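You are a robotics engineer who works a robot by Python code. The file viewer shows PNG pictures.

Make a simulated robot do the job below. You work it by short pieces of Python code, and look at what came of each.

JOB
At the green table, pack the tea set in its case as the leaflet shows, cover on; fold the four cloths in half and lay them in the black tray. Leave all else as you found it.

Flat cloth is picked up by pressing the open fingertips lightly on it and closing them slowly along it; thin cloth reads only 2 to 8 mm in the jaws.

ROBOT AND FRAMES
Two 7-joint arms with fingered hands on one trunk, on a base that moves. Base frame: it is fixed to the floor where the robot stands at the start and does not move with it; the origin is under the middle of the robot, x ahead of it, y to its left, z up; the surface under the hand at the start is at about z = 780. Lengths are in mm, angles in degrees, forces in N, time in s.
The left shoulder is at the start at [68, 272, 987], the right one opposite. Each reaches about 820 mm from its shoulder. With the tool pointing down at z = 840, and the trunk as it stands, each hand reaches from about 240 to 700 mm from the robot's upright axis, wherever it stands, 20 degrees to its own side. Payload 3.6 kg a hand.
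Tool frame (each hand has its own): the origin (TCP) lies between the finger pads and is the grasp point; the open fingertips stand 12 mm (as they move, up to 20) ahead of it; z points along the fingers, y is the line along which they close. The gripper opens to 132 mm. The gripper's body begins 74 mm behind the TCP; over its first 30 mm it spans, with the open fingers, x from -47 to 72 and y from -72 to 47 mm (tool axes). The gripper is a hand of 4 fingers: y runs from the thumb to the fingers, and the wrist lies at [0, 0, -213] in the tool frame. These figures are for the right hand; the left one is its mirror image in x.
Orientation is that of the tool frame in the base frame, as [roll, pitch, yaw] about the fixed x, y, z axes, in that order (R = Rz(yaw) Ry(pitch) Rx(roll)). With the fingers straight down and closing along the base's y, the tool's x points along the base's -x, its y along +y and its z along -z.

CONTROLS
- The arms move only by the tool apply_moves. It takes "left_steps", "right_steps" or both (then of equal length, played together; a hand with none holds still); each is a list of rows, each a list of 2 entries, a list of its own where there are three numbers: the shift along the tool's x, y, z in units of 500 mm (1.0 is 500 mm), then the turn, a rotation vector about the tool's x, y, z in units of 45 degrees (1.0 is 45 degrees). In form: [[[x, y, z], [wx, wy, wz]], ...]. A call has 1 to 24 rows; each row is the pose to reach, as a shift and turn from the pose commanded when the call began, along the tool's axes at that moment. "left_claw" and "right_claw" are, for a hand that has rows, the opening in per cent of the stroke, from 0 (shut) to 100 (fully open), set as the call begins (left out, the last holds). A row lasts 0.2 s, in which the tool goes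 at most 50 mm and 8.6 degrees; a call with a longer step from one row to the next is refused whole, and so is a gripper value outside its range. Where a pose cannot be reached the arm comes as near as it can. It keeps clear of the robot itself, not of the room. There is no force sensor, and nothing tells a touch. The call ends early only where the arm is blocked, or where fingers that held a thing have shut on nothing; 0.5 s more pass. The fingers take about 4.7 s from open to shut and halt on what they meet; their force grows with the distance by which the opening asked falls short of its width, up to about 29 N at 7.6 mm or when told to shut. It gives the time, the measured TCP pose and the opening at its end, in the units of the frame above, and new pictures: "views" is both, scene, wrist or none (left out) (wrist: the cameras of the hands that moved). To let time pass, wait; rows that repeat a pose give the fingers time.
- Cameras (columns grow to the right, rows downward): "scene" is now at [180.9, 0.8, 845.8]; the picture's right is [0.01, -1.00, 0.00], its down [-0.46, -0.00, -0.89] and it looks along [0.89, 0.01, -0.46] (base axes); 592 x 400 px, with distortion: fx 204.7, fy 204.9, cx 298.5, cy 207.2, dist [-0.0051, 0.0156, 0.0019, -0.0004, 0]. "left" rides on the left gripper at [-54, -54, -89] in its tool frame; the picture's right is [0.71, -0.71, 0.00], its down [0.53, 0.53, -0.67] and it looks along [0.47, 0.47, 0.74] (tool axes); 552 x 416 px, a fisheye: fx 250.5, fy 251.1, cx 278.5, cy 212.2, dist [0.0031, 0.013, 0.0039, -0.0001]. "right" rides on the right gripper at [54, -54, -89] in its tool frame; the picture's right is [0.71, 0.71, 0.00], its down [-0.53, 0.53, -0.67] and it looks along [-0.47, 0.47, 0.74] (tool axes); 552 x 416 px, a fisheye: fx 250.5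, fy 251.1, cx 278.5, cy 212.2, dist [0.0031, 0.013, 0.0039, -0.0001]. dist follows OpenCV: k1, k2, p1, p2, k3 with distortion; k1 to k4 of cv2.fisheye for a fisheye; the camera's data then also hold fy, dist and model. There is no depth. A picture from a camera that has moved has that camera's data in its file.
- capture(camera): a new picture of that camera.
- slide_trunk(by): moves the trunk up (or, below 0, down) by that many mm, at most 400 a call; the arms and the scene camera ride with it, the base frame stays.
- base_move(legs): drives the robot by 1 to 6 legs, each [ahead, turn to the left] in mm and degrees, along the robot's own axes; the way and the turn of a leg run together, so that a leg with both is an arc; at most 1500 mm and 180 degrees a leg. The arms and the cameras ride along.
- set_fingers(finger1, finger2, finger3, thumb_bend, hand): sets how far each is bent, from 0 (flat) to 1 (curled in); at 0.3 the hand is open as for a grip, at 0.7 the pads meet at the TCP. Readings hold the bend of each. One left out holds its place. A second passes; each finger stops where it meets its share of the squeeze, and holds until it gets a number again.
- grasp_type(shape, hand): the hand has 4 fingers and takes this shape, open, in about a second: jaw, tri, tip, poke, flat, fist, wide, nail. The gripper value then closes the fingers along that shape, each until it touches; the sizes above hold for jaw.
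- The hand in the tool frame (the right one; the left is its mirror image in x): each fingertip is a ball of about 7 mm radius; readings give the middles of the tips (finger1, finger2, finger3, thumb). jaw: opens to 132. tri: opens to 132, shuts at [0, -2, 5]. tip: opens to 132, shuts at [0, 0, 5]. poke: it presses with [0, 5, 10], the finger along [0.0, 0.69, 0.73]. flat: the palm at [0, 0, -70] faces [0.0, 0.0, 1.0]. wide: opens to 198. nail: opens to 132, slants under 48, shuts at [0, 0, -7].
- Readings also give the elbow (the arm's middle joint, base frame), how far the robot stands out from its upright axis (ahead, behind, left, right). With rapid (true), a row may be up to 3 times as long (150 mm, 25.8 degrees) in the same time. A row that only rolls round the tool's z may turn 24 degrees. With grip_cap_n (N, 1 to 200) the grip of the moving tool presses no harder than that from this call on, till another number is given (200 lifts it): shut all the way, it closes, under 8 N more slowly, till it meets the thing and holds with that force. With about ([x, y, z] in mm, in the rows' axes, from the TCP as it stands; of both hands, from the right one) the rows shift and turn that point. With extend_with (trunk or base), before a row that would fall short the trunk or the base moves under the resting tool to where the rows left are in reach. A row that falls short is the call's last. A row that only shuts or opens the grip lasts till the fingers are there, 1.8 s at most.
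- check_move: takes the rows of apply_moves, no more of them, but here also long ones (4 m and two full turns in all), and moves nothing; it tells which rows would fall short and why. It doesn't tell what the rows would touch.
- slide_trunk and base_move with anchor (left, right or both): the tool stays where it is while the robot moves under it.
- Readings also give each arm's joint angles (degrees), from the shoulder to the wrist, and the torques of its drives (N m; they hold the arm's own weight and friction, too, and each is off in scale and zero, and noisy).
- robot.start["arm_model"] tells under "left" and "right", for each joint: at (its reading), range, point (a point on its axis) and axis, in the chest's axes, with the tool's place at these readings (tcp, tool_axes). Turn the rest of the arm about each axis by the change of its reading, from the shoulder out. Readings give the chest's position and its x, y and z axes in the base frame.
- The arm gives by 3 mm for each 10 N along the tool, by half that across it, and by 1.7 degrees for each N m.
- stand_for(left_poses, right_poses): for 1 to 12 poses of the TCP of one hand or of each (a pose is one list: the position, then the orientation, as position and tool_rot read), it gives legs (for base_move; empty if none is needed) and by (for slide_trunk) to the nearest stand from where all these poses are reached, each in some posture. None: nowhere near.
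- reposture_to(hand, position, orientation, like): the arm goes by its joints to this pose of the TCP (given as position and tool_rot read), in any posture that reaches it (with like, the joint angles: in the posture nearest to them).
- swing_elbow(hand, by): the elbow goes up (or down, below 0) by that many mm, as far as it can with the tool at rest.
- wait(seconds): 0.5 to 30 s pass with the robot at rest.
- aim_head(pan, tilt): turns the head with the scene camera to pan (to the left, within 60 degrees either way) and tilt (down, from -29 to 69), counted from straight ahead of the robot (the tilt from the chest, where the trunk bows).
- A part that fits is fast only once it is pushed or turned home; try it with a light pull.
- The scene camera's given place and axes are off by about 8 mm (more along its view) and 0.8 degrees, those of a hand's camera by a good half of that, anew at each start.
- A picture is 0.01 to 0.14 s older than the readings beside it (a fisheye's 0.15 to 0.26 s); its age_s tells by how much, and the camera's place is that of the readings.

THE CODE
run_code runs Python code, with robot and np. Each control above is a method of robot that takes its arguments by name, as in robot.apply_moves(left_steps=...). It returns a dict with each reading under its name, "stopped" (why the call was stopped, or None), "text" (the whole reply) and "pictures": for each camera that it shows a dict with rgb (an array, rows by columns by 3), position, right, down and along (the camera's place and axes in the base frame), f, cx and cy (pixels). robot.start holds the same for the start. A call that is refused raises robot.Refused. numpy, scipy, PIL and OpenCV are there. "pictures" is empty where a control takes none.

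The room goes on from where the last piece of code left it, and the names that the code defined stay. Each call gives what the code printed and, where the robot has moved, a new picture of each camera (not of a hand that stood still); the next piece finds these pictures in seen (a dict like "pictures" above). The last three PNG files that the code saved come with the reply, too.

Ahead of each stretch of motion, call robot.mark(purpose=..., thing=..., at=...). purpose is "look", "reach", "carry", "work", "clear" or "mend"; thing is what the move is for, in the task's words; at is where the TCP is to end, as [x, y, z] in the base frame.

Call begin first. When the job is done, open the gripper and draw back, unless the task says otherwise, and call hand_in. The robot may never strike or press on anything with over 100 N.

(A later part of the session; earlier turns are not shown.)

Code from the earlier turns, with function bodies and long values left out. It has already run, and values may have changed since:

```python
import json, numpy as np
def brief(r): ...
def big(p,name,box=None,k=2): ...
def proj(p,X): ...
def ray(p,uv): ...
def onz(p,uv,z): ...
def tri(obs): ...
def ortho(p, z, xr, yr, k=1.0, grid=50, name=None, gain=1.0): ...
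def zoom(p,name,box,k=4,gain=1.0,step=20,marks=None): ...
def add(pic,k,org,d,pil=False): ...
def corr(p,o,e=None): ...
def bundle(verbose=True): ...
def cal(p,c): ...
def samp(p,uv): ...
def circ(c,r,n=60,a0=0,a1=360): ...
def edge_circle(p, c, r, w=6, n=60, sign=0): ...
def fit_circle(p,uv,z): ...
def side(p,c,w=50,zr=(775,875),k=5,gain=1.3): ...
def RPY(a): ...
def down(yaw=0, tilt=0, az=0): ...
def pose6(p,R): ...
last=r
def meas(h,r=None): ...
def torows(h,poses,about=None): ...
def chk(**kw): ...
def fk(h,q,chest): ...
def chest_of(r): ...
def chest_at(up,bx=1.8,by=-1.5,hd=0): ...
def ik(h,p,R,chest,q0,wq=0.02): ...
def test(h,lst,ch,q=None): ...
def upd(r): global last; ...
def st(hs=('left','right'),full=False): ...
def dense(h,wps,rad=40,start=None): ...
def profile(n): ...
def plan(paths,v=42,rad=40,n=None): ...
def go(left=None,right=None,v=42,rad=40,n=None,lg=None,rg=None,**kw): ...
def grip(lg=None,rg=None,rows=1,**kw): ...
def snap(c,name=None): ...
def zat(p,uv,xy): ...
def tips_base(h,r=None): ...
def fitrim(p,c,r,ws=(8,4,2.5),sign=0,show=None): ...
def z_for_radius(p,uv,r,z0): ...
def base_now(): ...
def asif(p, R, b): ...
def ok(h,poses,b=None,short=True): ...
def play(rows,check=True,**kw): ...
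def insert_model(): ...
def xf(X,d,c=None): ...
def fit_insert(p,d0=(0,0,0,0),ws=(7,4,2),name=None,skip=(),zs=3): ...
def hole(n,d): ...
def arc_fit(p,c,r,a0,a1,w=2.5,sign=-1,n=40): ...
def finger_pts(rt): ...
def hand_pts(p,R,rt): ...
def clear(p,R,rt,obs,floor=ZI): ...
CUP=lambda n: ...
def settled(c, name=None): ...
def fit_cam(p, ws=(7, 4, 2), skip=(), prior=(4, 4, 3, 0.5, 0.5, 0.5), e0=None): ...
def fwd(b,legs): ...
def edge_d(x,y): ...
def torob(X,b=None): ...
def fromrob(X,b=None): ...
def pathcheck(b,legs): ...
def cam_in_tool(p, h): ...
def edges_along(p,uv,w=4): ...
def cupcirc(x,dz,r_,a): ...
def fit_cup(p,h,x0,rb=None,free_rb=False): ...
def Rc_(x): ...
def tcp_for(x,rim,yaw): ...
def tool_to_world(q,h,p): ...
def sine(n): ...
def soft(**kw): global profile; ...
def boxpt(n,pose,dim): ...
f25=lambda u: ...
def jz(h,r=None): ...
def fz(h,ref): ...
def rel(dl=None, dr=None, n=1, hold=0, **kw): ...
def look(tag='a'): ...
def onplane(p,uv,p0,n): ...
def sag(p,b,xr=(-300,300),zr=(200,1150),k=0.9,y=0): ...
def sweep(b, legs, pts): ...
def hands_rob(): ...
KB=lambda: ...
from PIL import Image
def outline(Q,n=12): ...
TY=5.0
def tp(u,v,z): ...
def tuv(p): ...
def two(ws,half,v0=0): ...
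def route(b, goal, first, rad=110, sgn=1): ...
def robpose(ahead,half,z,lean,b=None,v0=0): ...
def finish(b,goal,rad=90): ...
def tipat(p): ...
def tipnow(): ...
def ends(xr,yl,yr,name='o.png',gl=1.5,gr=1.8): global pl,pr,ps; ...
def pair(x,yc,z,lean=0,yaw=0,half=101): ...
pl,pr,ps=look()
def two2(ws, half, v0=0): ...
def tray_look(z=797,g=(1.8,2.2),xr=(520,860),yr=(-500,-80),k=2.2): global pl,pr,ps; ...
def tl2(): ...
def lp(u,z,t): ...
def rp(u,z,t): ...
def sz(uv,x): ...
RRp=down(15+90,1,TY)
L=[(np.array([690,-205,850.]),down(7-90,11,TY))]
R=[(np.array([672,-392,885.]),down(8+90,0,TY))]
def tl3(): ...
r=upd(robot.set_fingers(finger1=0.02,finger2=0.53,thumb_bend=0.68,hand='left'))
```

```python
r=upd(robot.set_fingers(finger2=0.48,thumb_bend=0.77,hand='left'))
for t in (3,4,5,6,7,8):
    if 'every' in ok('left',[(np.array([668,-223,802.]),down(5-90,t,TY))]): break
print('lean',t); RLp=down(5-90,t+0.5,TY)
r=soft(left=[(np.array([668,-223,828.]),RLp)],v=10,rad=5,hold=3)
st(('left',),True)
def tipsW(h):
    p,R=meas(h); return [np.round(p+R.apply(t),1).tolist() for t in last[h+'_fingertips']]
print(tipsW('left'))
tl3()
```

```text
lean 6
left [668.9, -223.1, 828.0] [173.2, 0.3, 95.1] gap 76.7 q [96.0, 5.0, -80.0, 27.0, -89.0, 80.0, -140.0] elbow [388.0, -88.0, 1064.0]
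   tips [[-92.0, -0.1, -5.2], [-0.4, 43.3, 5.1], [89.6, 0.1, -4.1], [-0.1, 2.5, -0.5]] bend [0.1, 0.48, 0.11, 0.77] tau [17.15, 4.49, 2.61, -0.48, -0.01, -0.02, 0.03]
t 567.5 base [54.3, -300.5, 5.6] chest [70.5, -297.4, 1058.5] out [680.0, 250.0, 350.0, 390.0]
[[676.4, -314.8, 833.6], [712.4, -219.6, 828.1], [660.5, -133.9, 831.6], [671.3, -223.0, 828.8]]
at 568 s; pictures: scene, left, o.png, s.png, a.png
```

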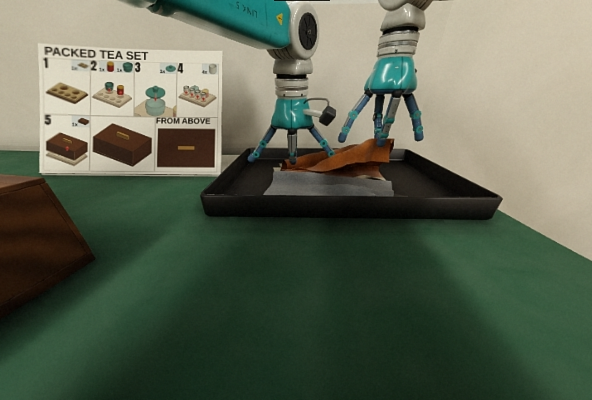

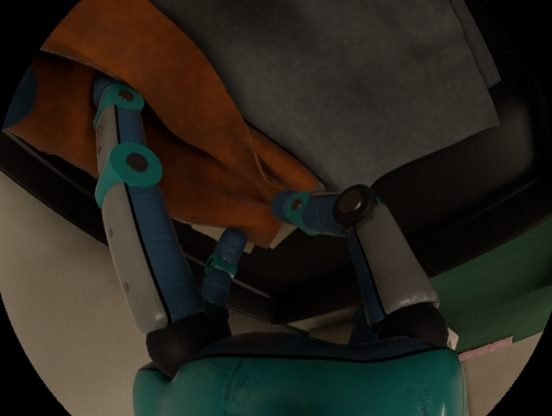

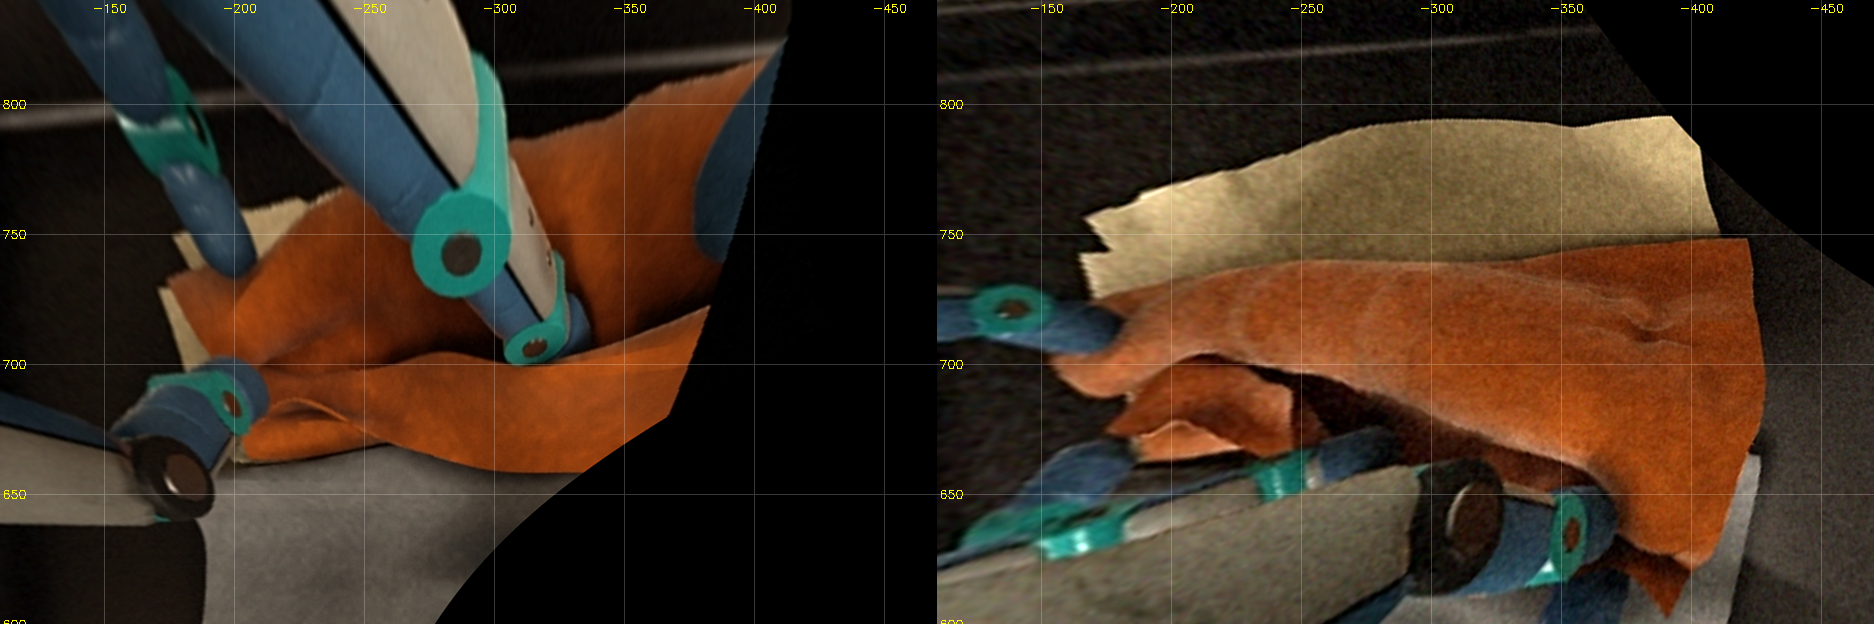

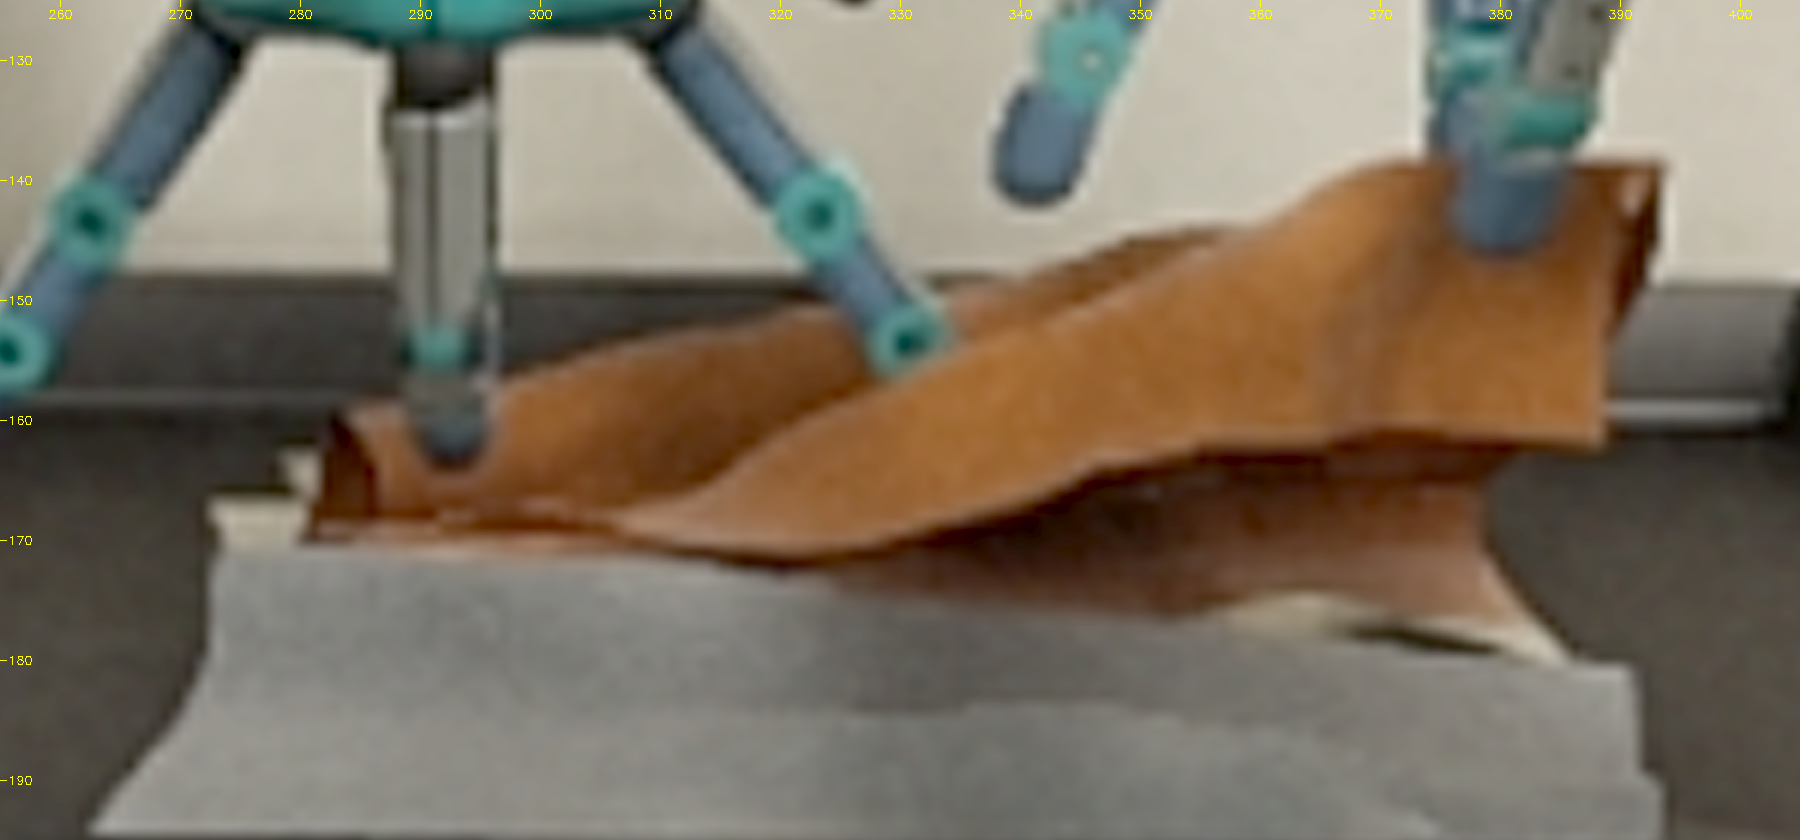

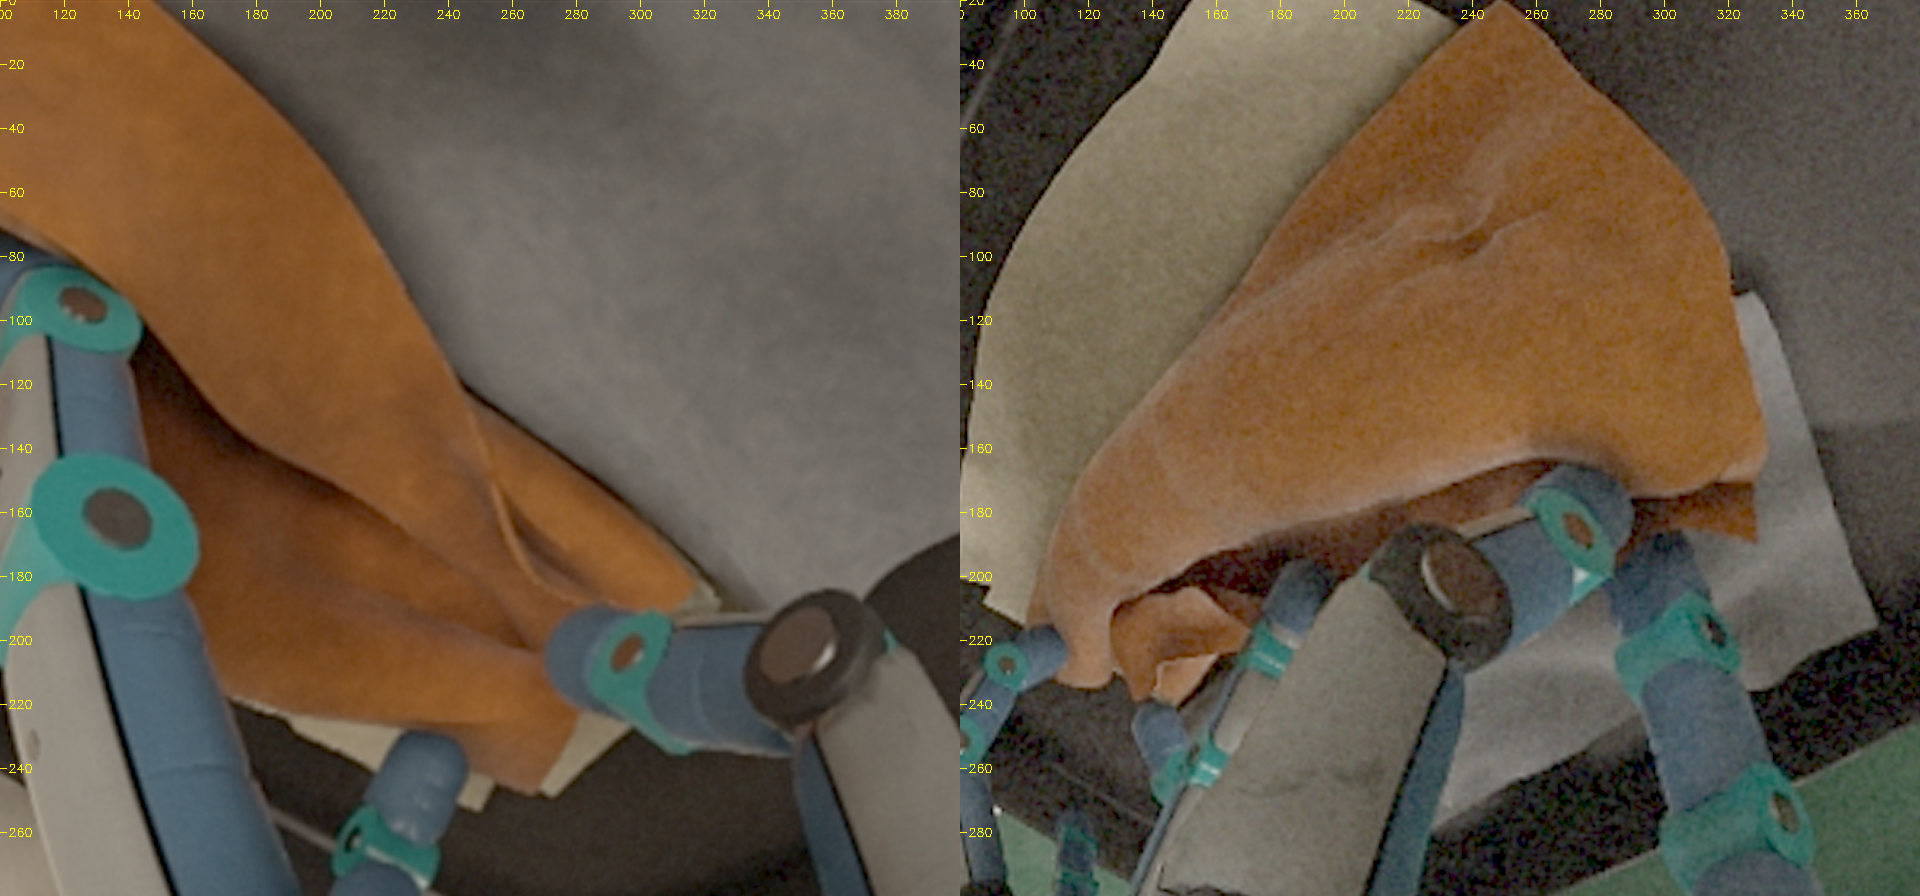

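```python
r=rel(dl=[0,0,6],n=1)
r=upd(robot.set_fingers(finger2=0.62,hand='left'))
r=rel(dl=[0,0,0],n=2)
print(tipsW('left'))
r=soft(left=[(np.array([668,-222,812.5]),RLp)],v=7,rad=5,hold=1)
print(tipsW('left'))
r=upd(robot.set_fingers(finger2=0.49,hand='left'))
r=rel(dl=[0,0,0],n=2)
st(('left',),True); print(tipsW('left'))
tl3()
```

```text
[[677.0, -313.5, 839.5], [691.9, -221.3, 831.5], [660.2, -133.0, 838.6], [672.2, -223.0, 835.0]]
[[675.2, -316.1, 819.4], [687.8, -219.8, 808.2], [659.2, -131.1, 817.6], [670.9, -221.1, 813.2]]
left [667.6, -221.4, 812.4] [173.9, -0.2, 95.0] gap 76.0 q [95.0, 3.0, -80.0, 23.0, -89.0, 79.0, -142.0] elbow [386.0, -96.0, 1054.0]
   tips [[-91.1, 0.2, -4.2], [-0.7, 30.6, 6.2], [92.8, -0.2, -5.9], [0.0, 3.4, -0.5]] bend [0.11, 0.55, 0.09, 0.77] tau [17.02, 4.66, 2.5, -0.41, -0.01, -0.03, 0.05]
t 574.5 base [54.3, -300.5, 5.6] chest [70.5, -297.4, 1058.5] out [680.0, 250.0, 360.0, 390.0]
[[675.3, -312.2, 816.3], [698.6, -219.4, 809.5], [658.7, -129.0, 818.6], [670.9, -221.1, 813.3]]
at 575 s; pictures: scene, left, o.png, s.png, a.png
```

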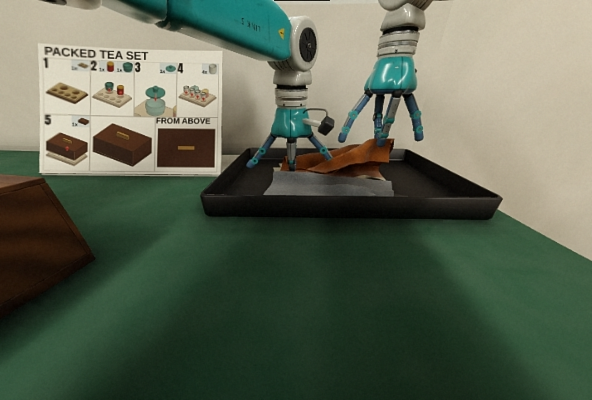

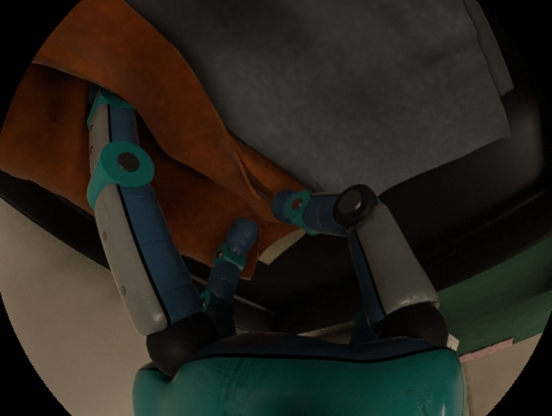

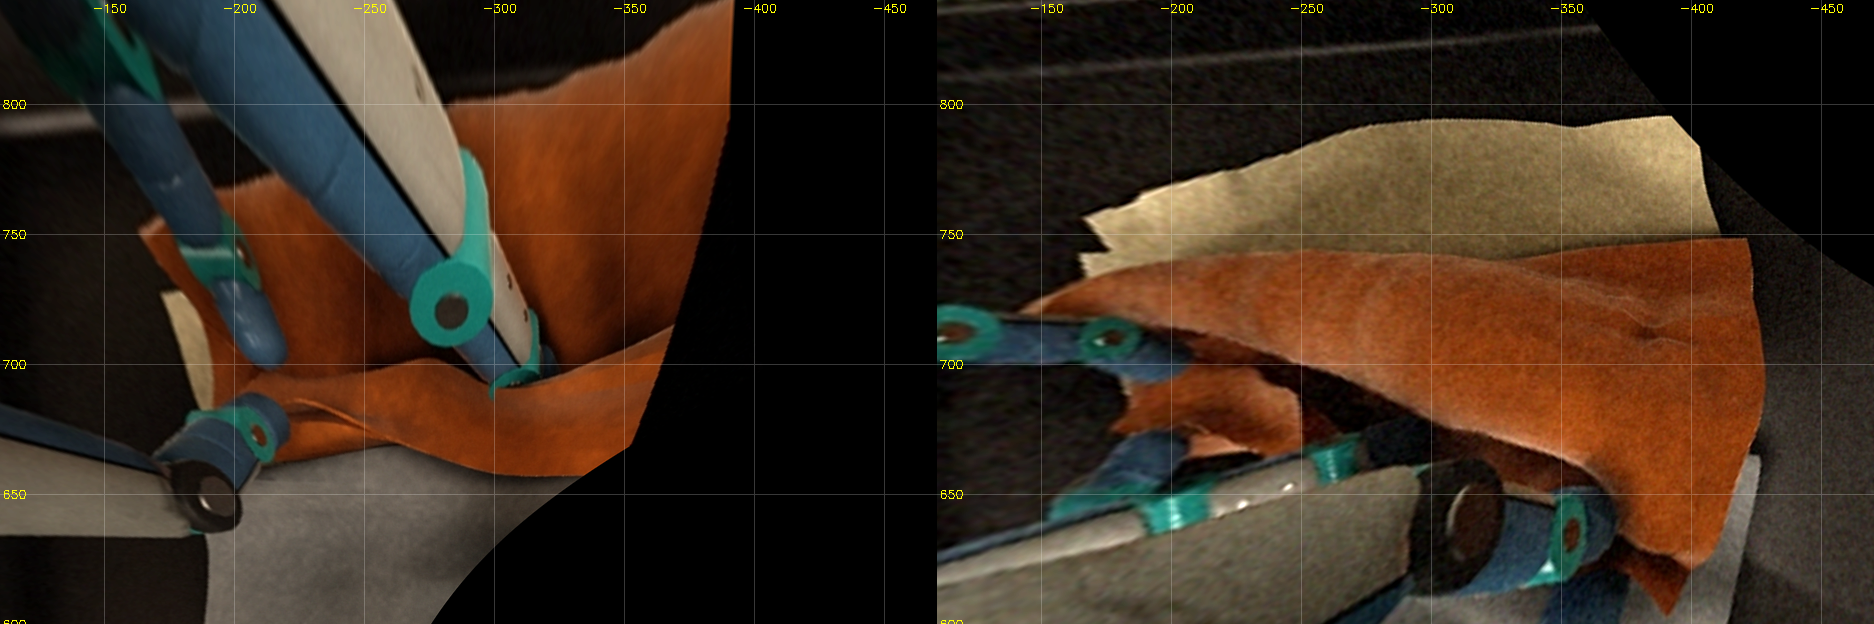

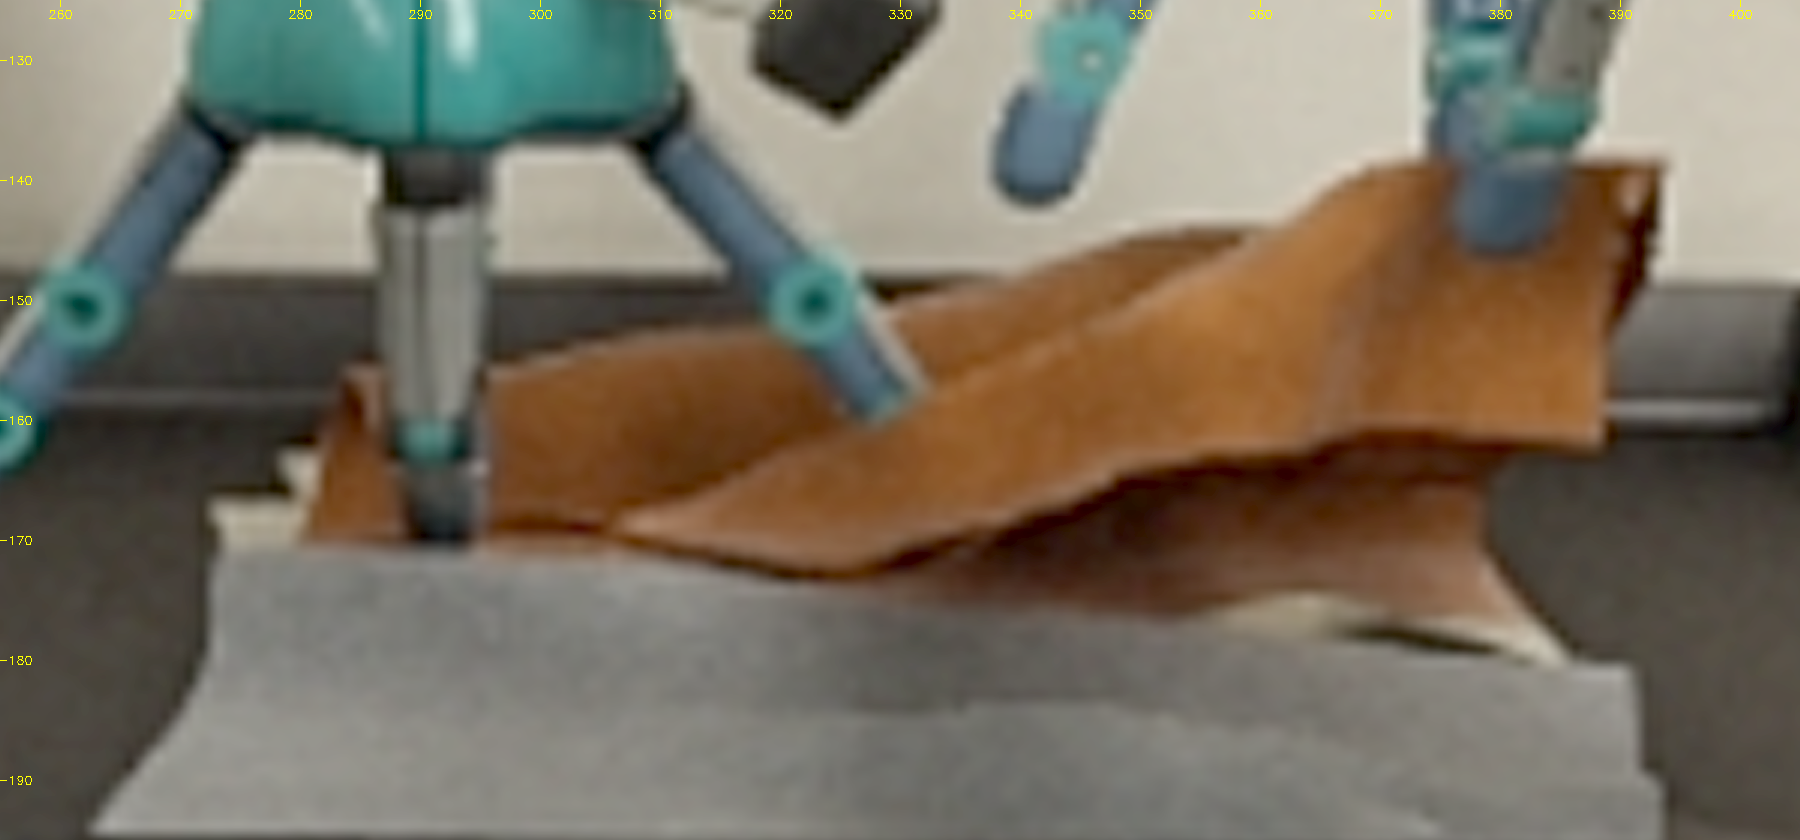

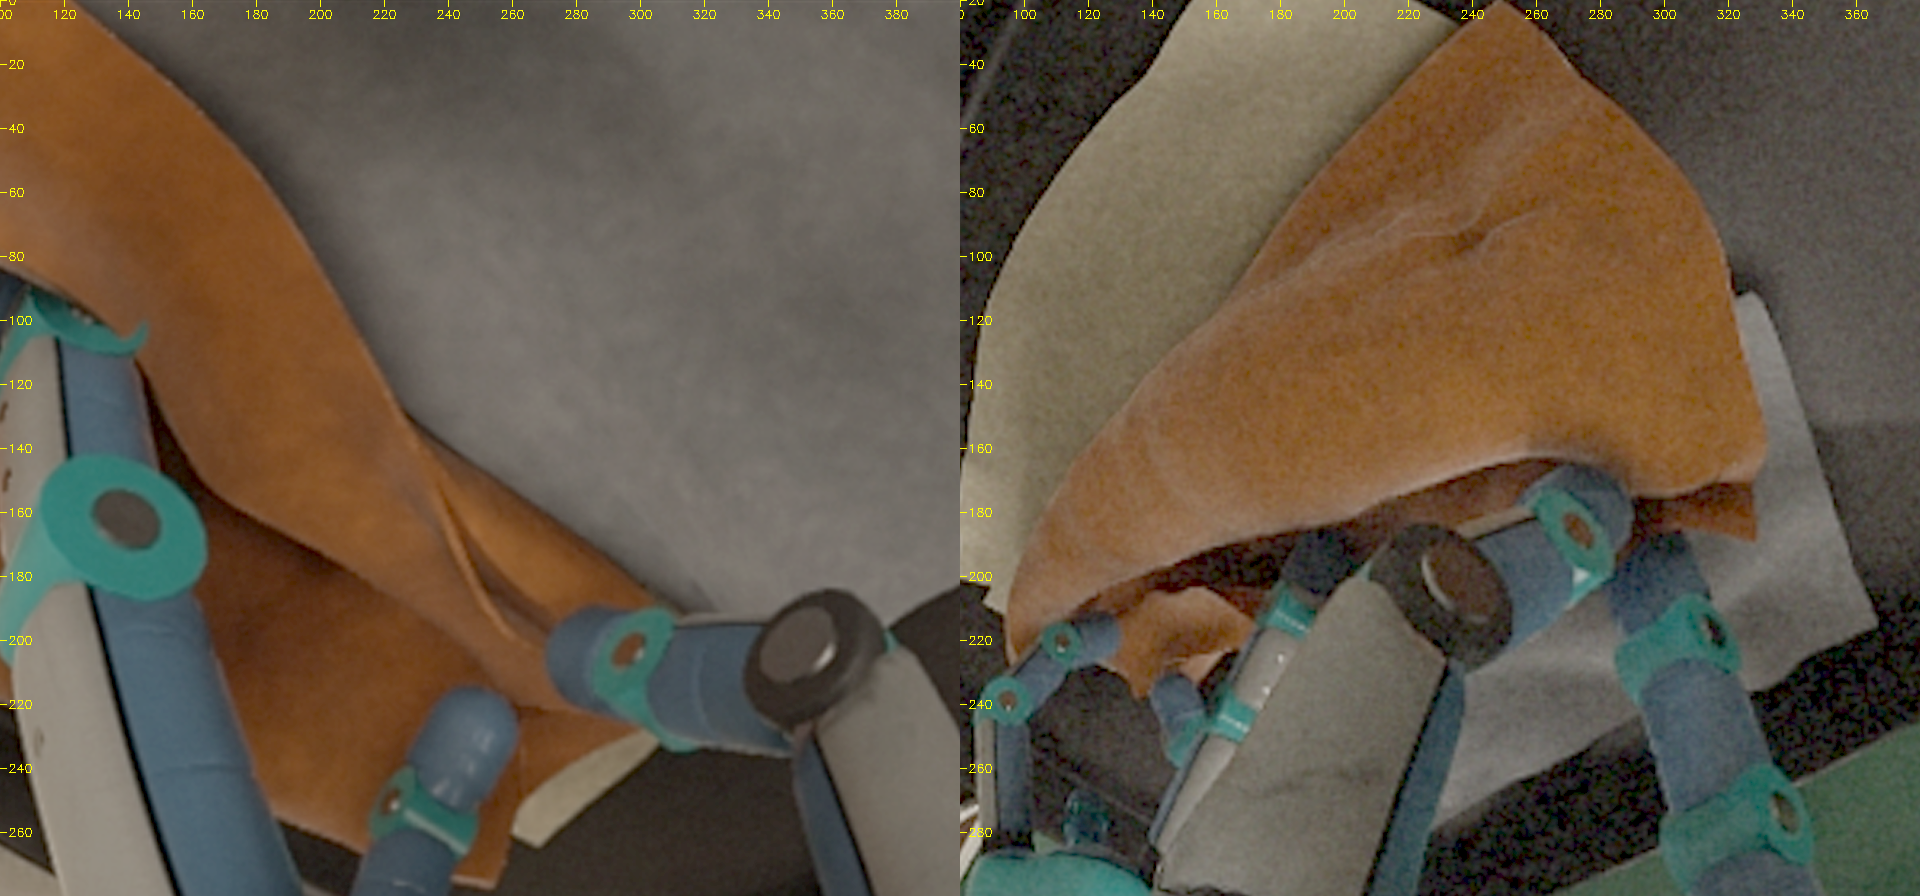

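```python
r=upd(robot.set_fingers(thumb_bend=0.735,hand='left'))
ref=last
RLp=down(5-90,7.5,TY)
r=soft(left=[(np.array([671,-226,804.5]),RLp)],v=4,rad=5,hold=2)
st(('left',),True); print(tipsW('left'),fz('left',ref))
tl3()
```

```text
left [671.2, -226.1, 804.4] [172.3, -0.2, 94.7] gap 79.4 q [94.0, 2.0, -81.0, 22.0, -90.0, 77.0, -142.0] elbow [384.0, -102.0, 1050.0]
   tips [[-94.8, 0.2, -8.3], [-0.1, 41.7, 5.4], [92.8, -0.2, -5.9], [-0.6, -2.2, 2.0]] bend [0.08, 0.49, 0.09, 0.72] tau [16.55, 4.22, 2.23, -0.27, 0.03, -0.06, 0.06]
t 578.1 base [54.3, -300.5, 5.6] chest [70.5, -297.3, 1058.5] out [680.0, 250.0, 360.0, 390.0]
[[678.1, -320.7, 812.3], [713.1, -222.8, 804.6], [662.6, -133.7, 810.5], [669.3, -226.8, 802.1]] 0.7
at 578 s; pictures: scene, left, o.png, s.png, a.png
```

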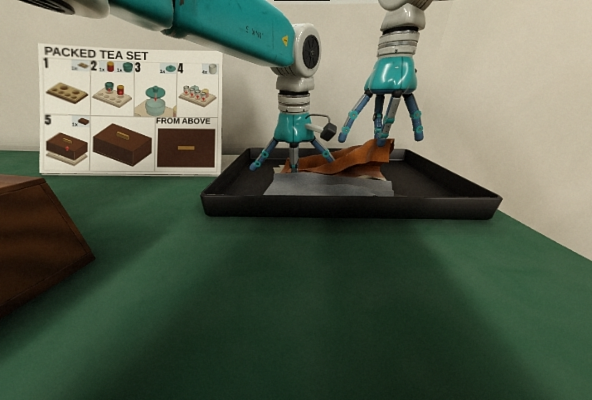

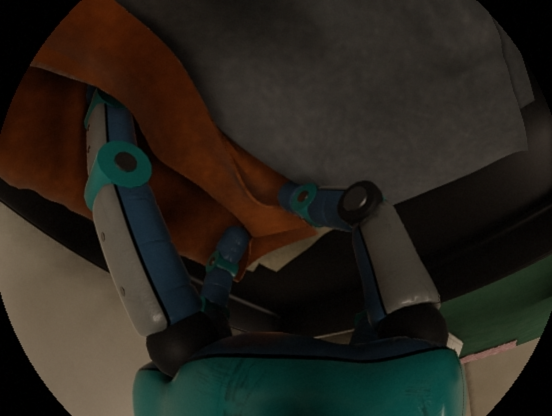

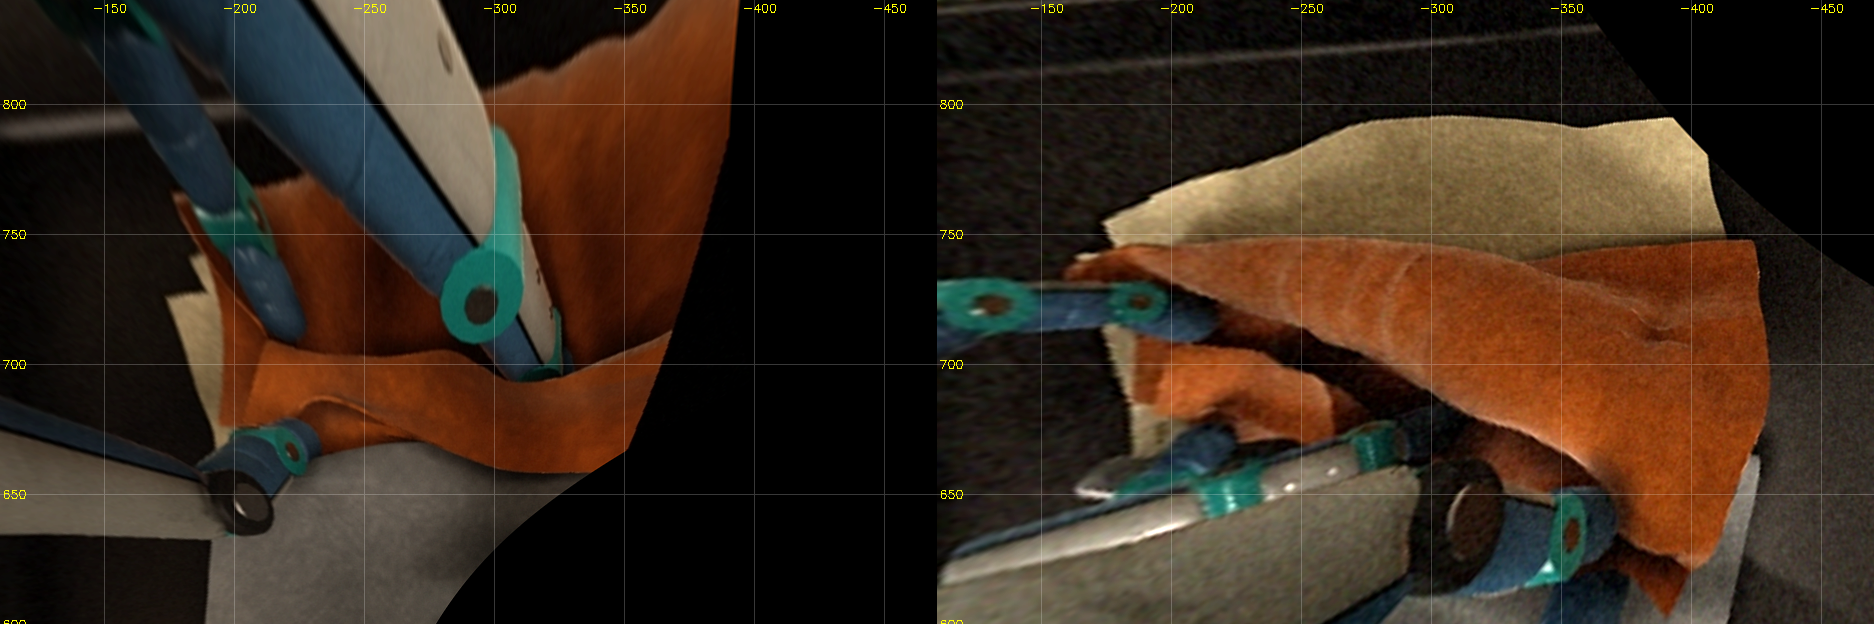

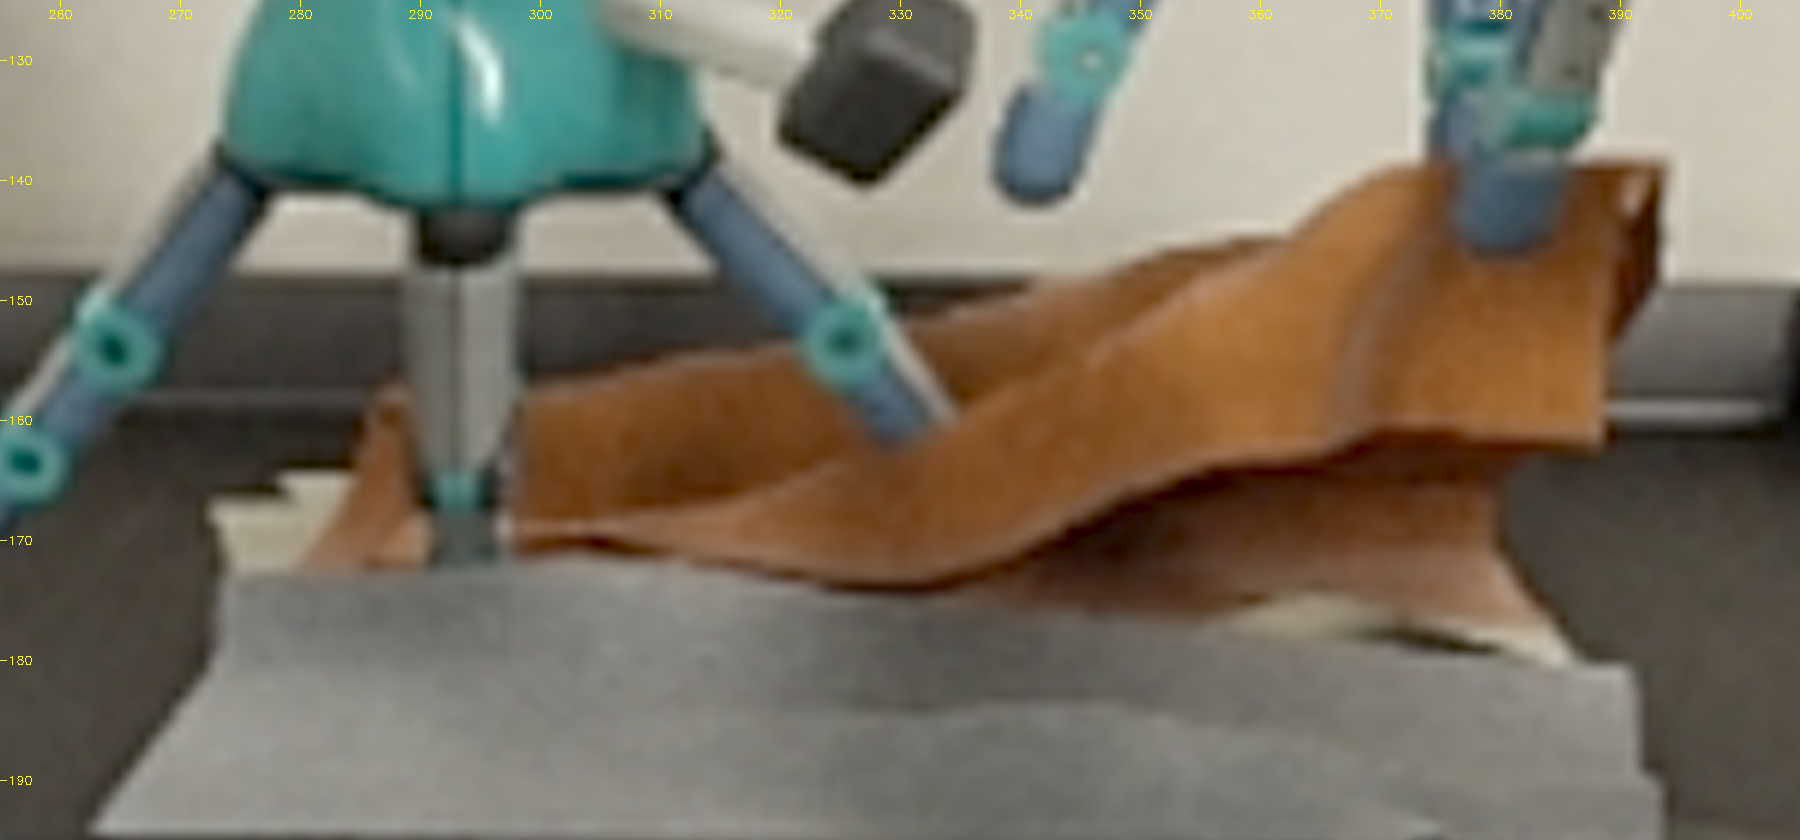

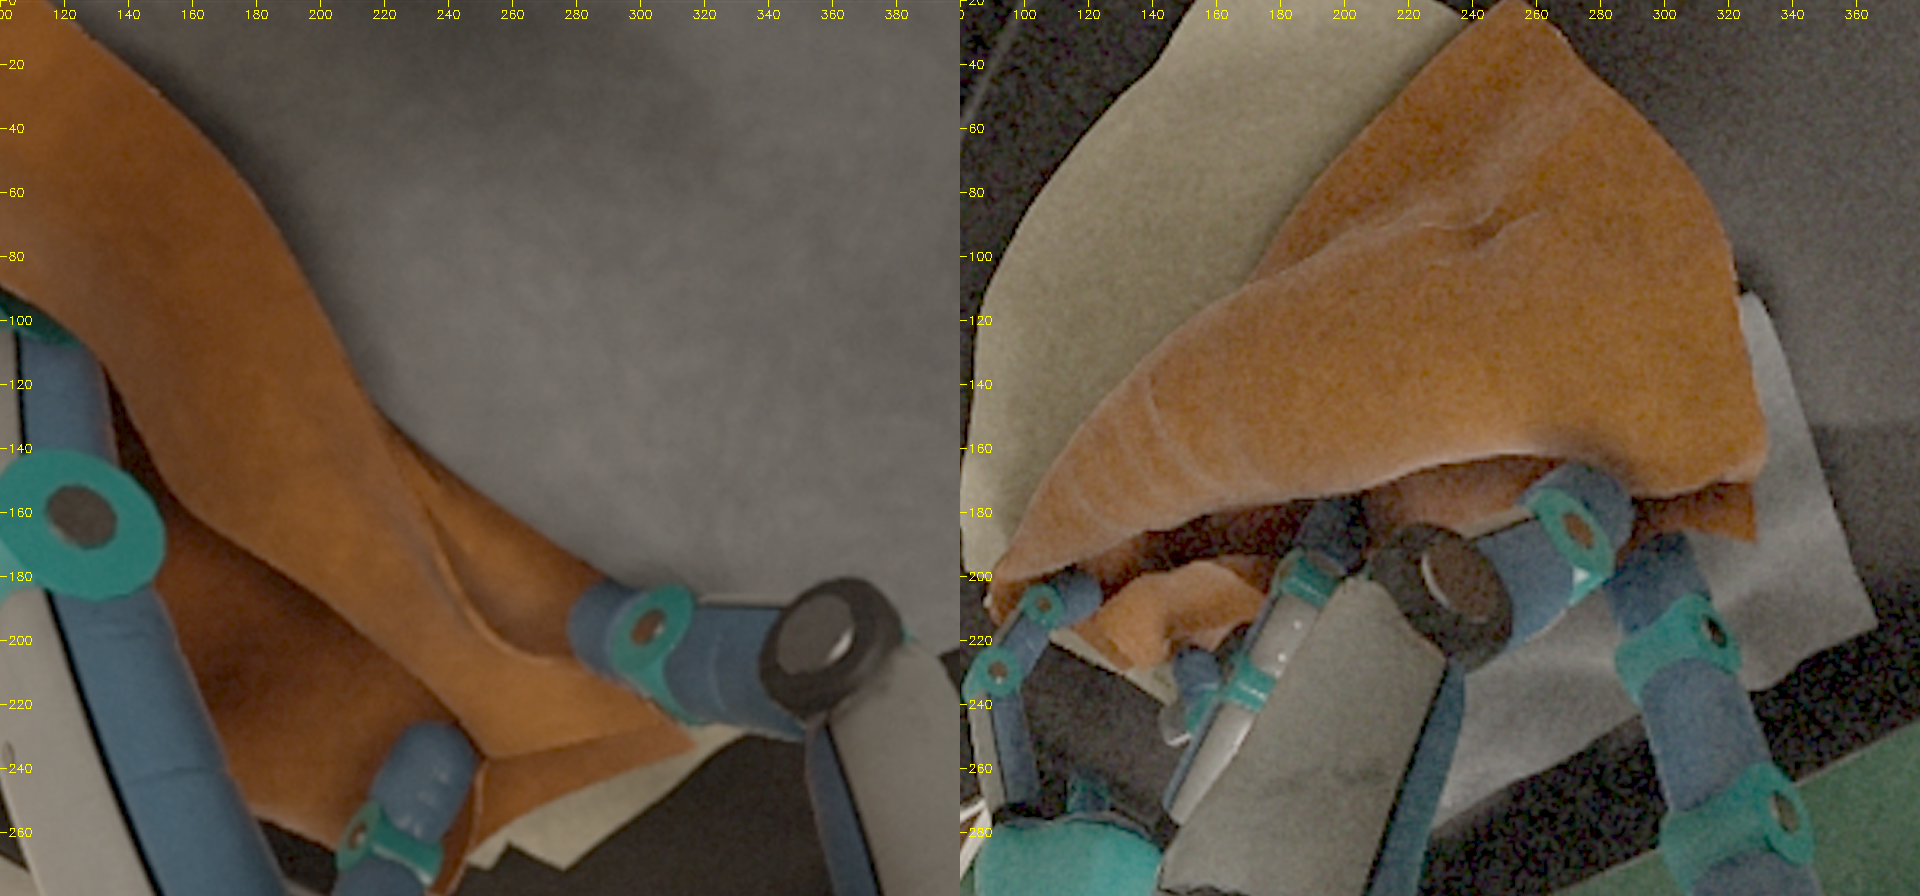

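```python
r=rel(dl=[0,-2,-1.5],n=1)
r=upd(robot.set_fingers(finger2=0.80,hand='left'))
r=upd(robot.wait(seconds=2.5))
st(('left',),True); print(tipsW('left'),fz('left',ref))
tl3()
```

```text
left [671.3, -228.3, 803.1] [172.3, -0.2, 94.7] gap 81.5 q [94.0, 1.0, -81.0, 20.0, -90.0, 77.0, -143.0] elbow [382.0, -108.0, 1048.0]
   tips [[-95.7, 0.1, -9.6], [0.0, 20.2, 3.0], [92.8, -0.2, -5.9], [0.2, -3.3, 1.8]] bend [0.06, 0.63, 0.09, 0.72] tau [16.12, 4.21, 1.98, -0.61, 0.12, 0.07, 0.03]
t 582.6 base [54.3, -300.5, 5.6] chest [70.4, -297.4, 1058.5] out [680.0, 250.0, 360.0, 390.0]
[[678.0, -323.8, 812.3], [691.7, -226.6, 802.8], [662.7, -135.9, 809.2], [668.3, -228.3, 800.9]] 1.5
at 583 s; pictures: scene, o.png, s.png, a.png
```

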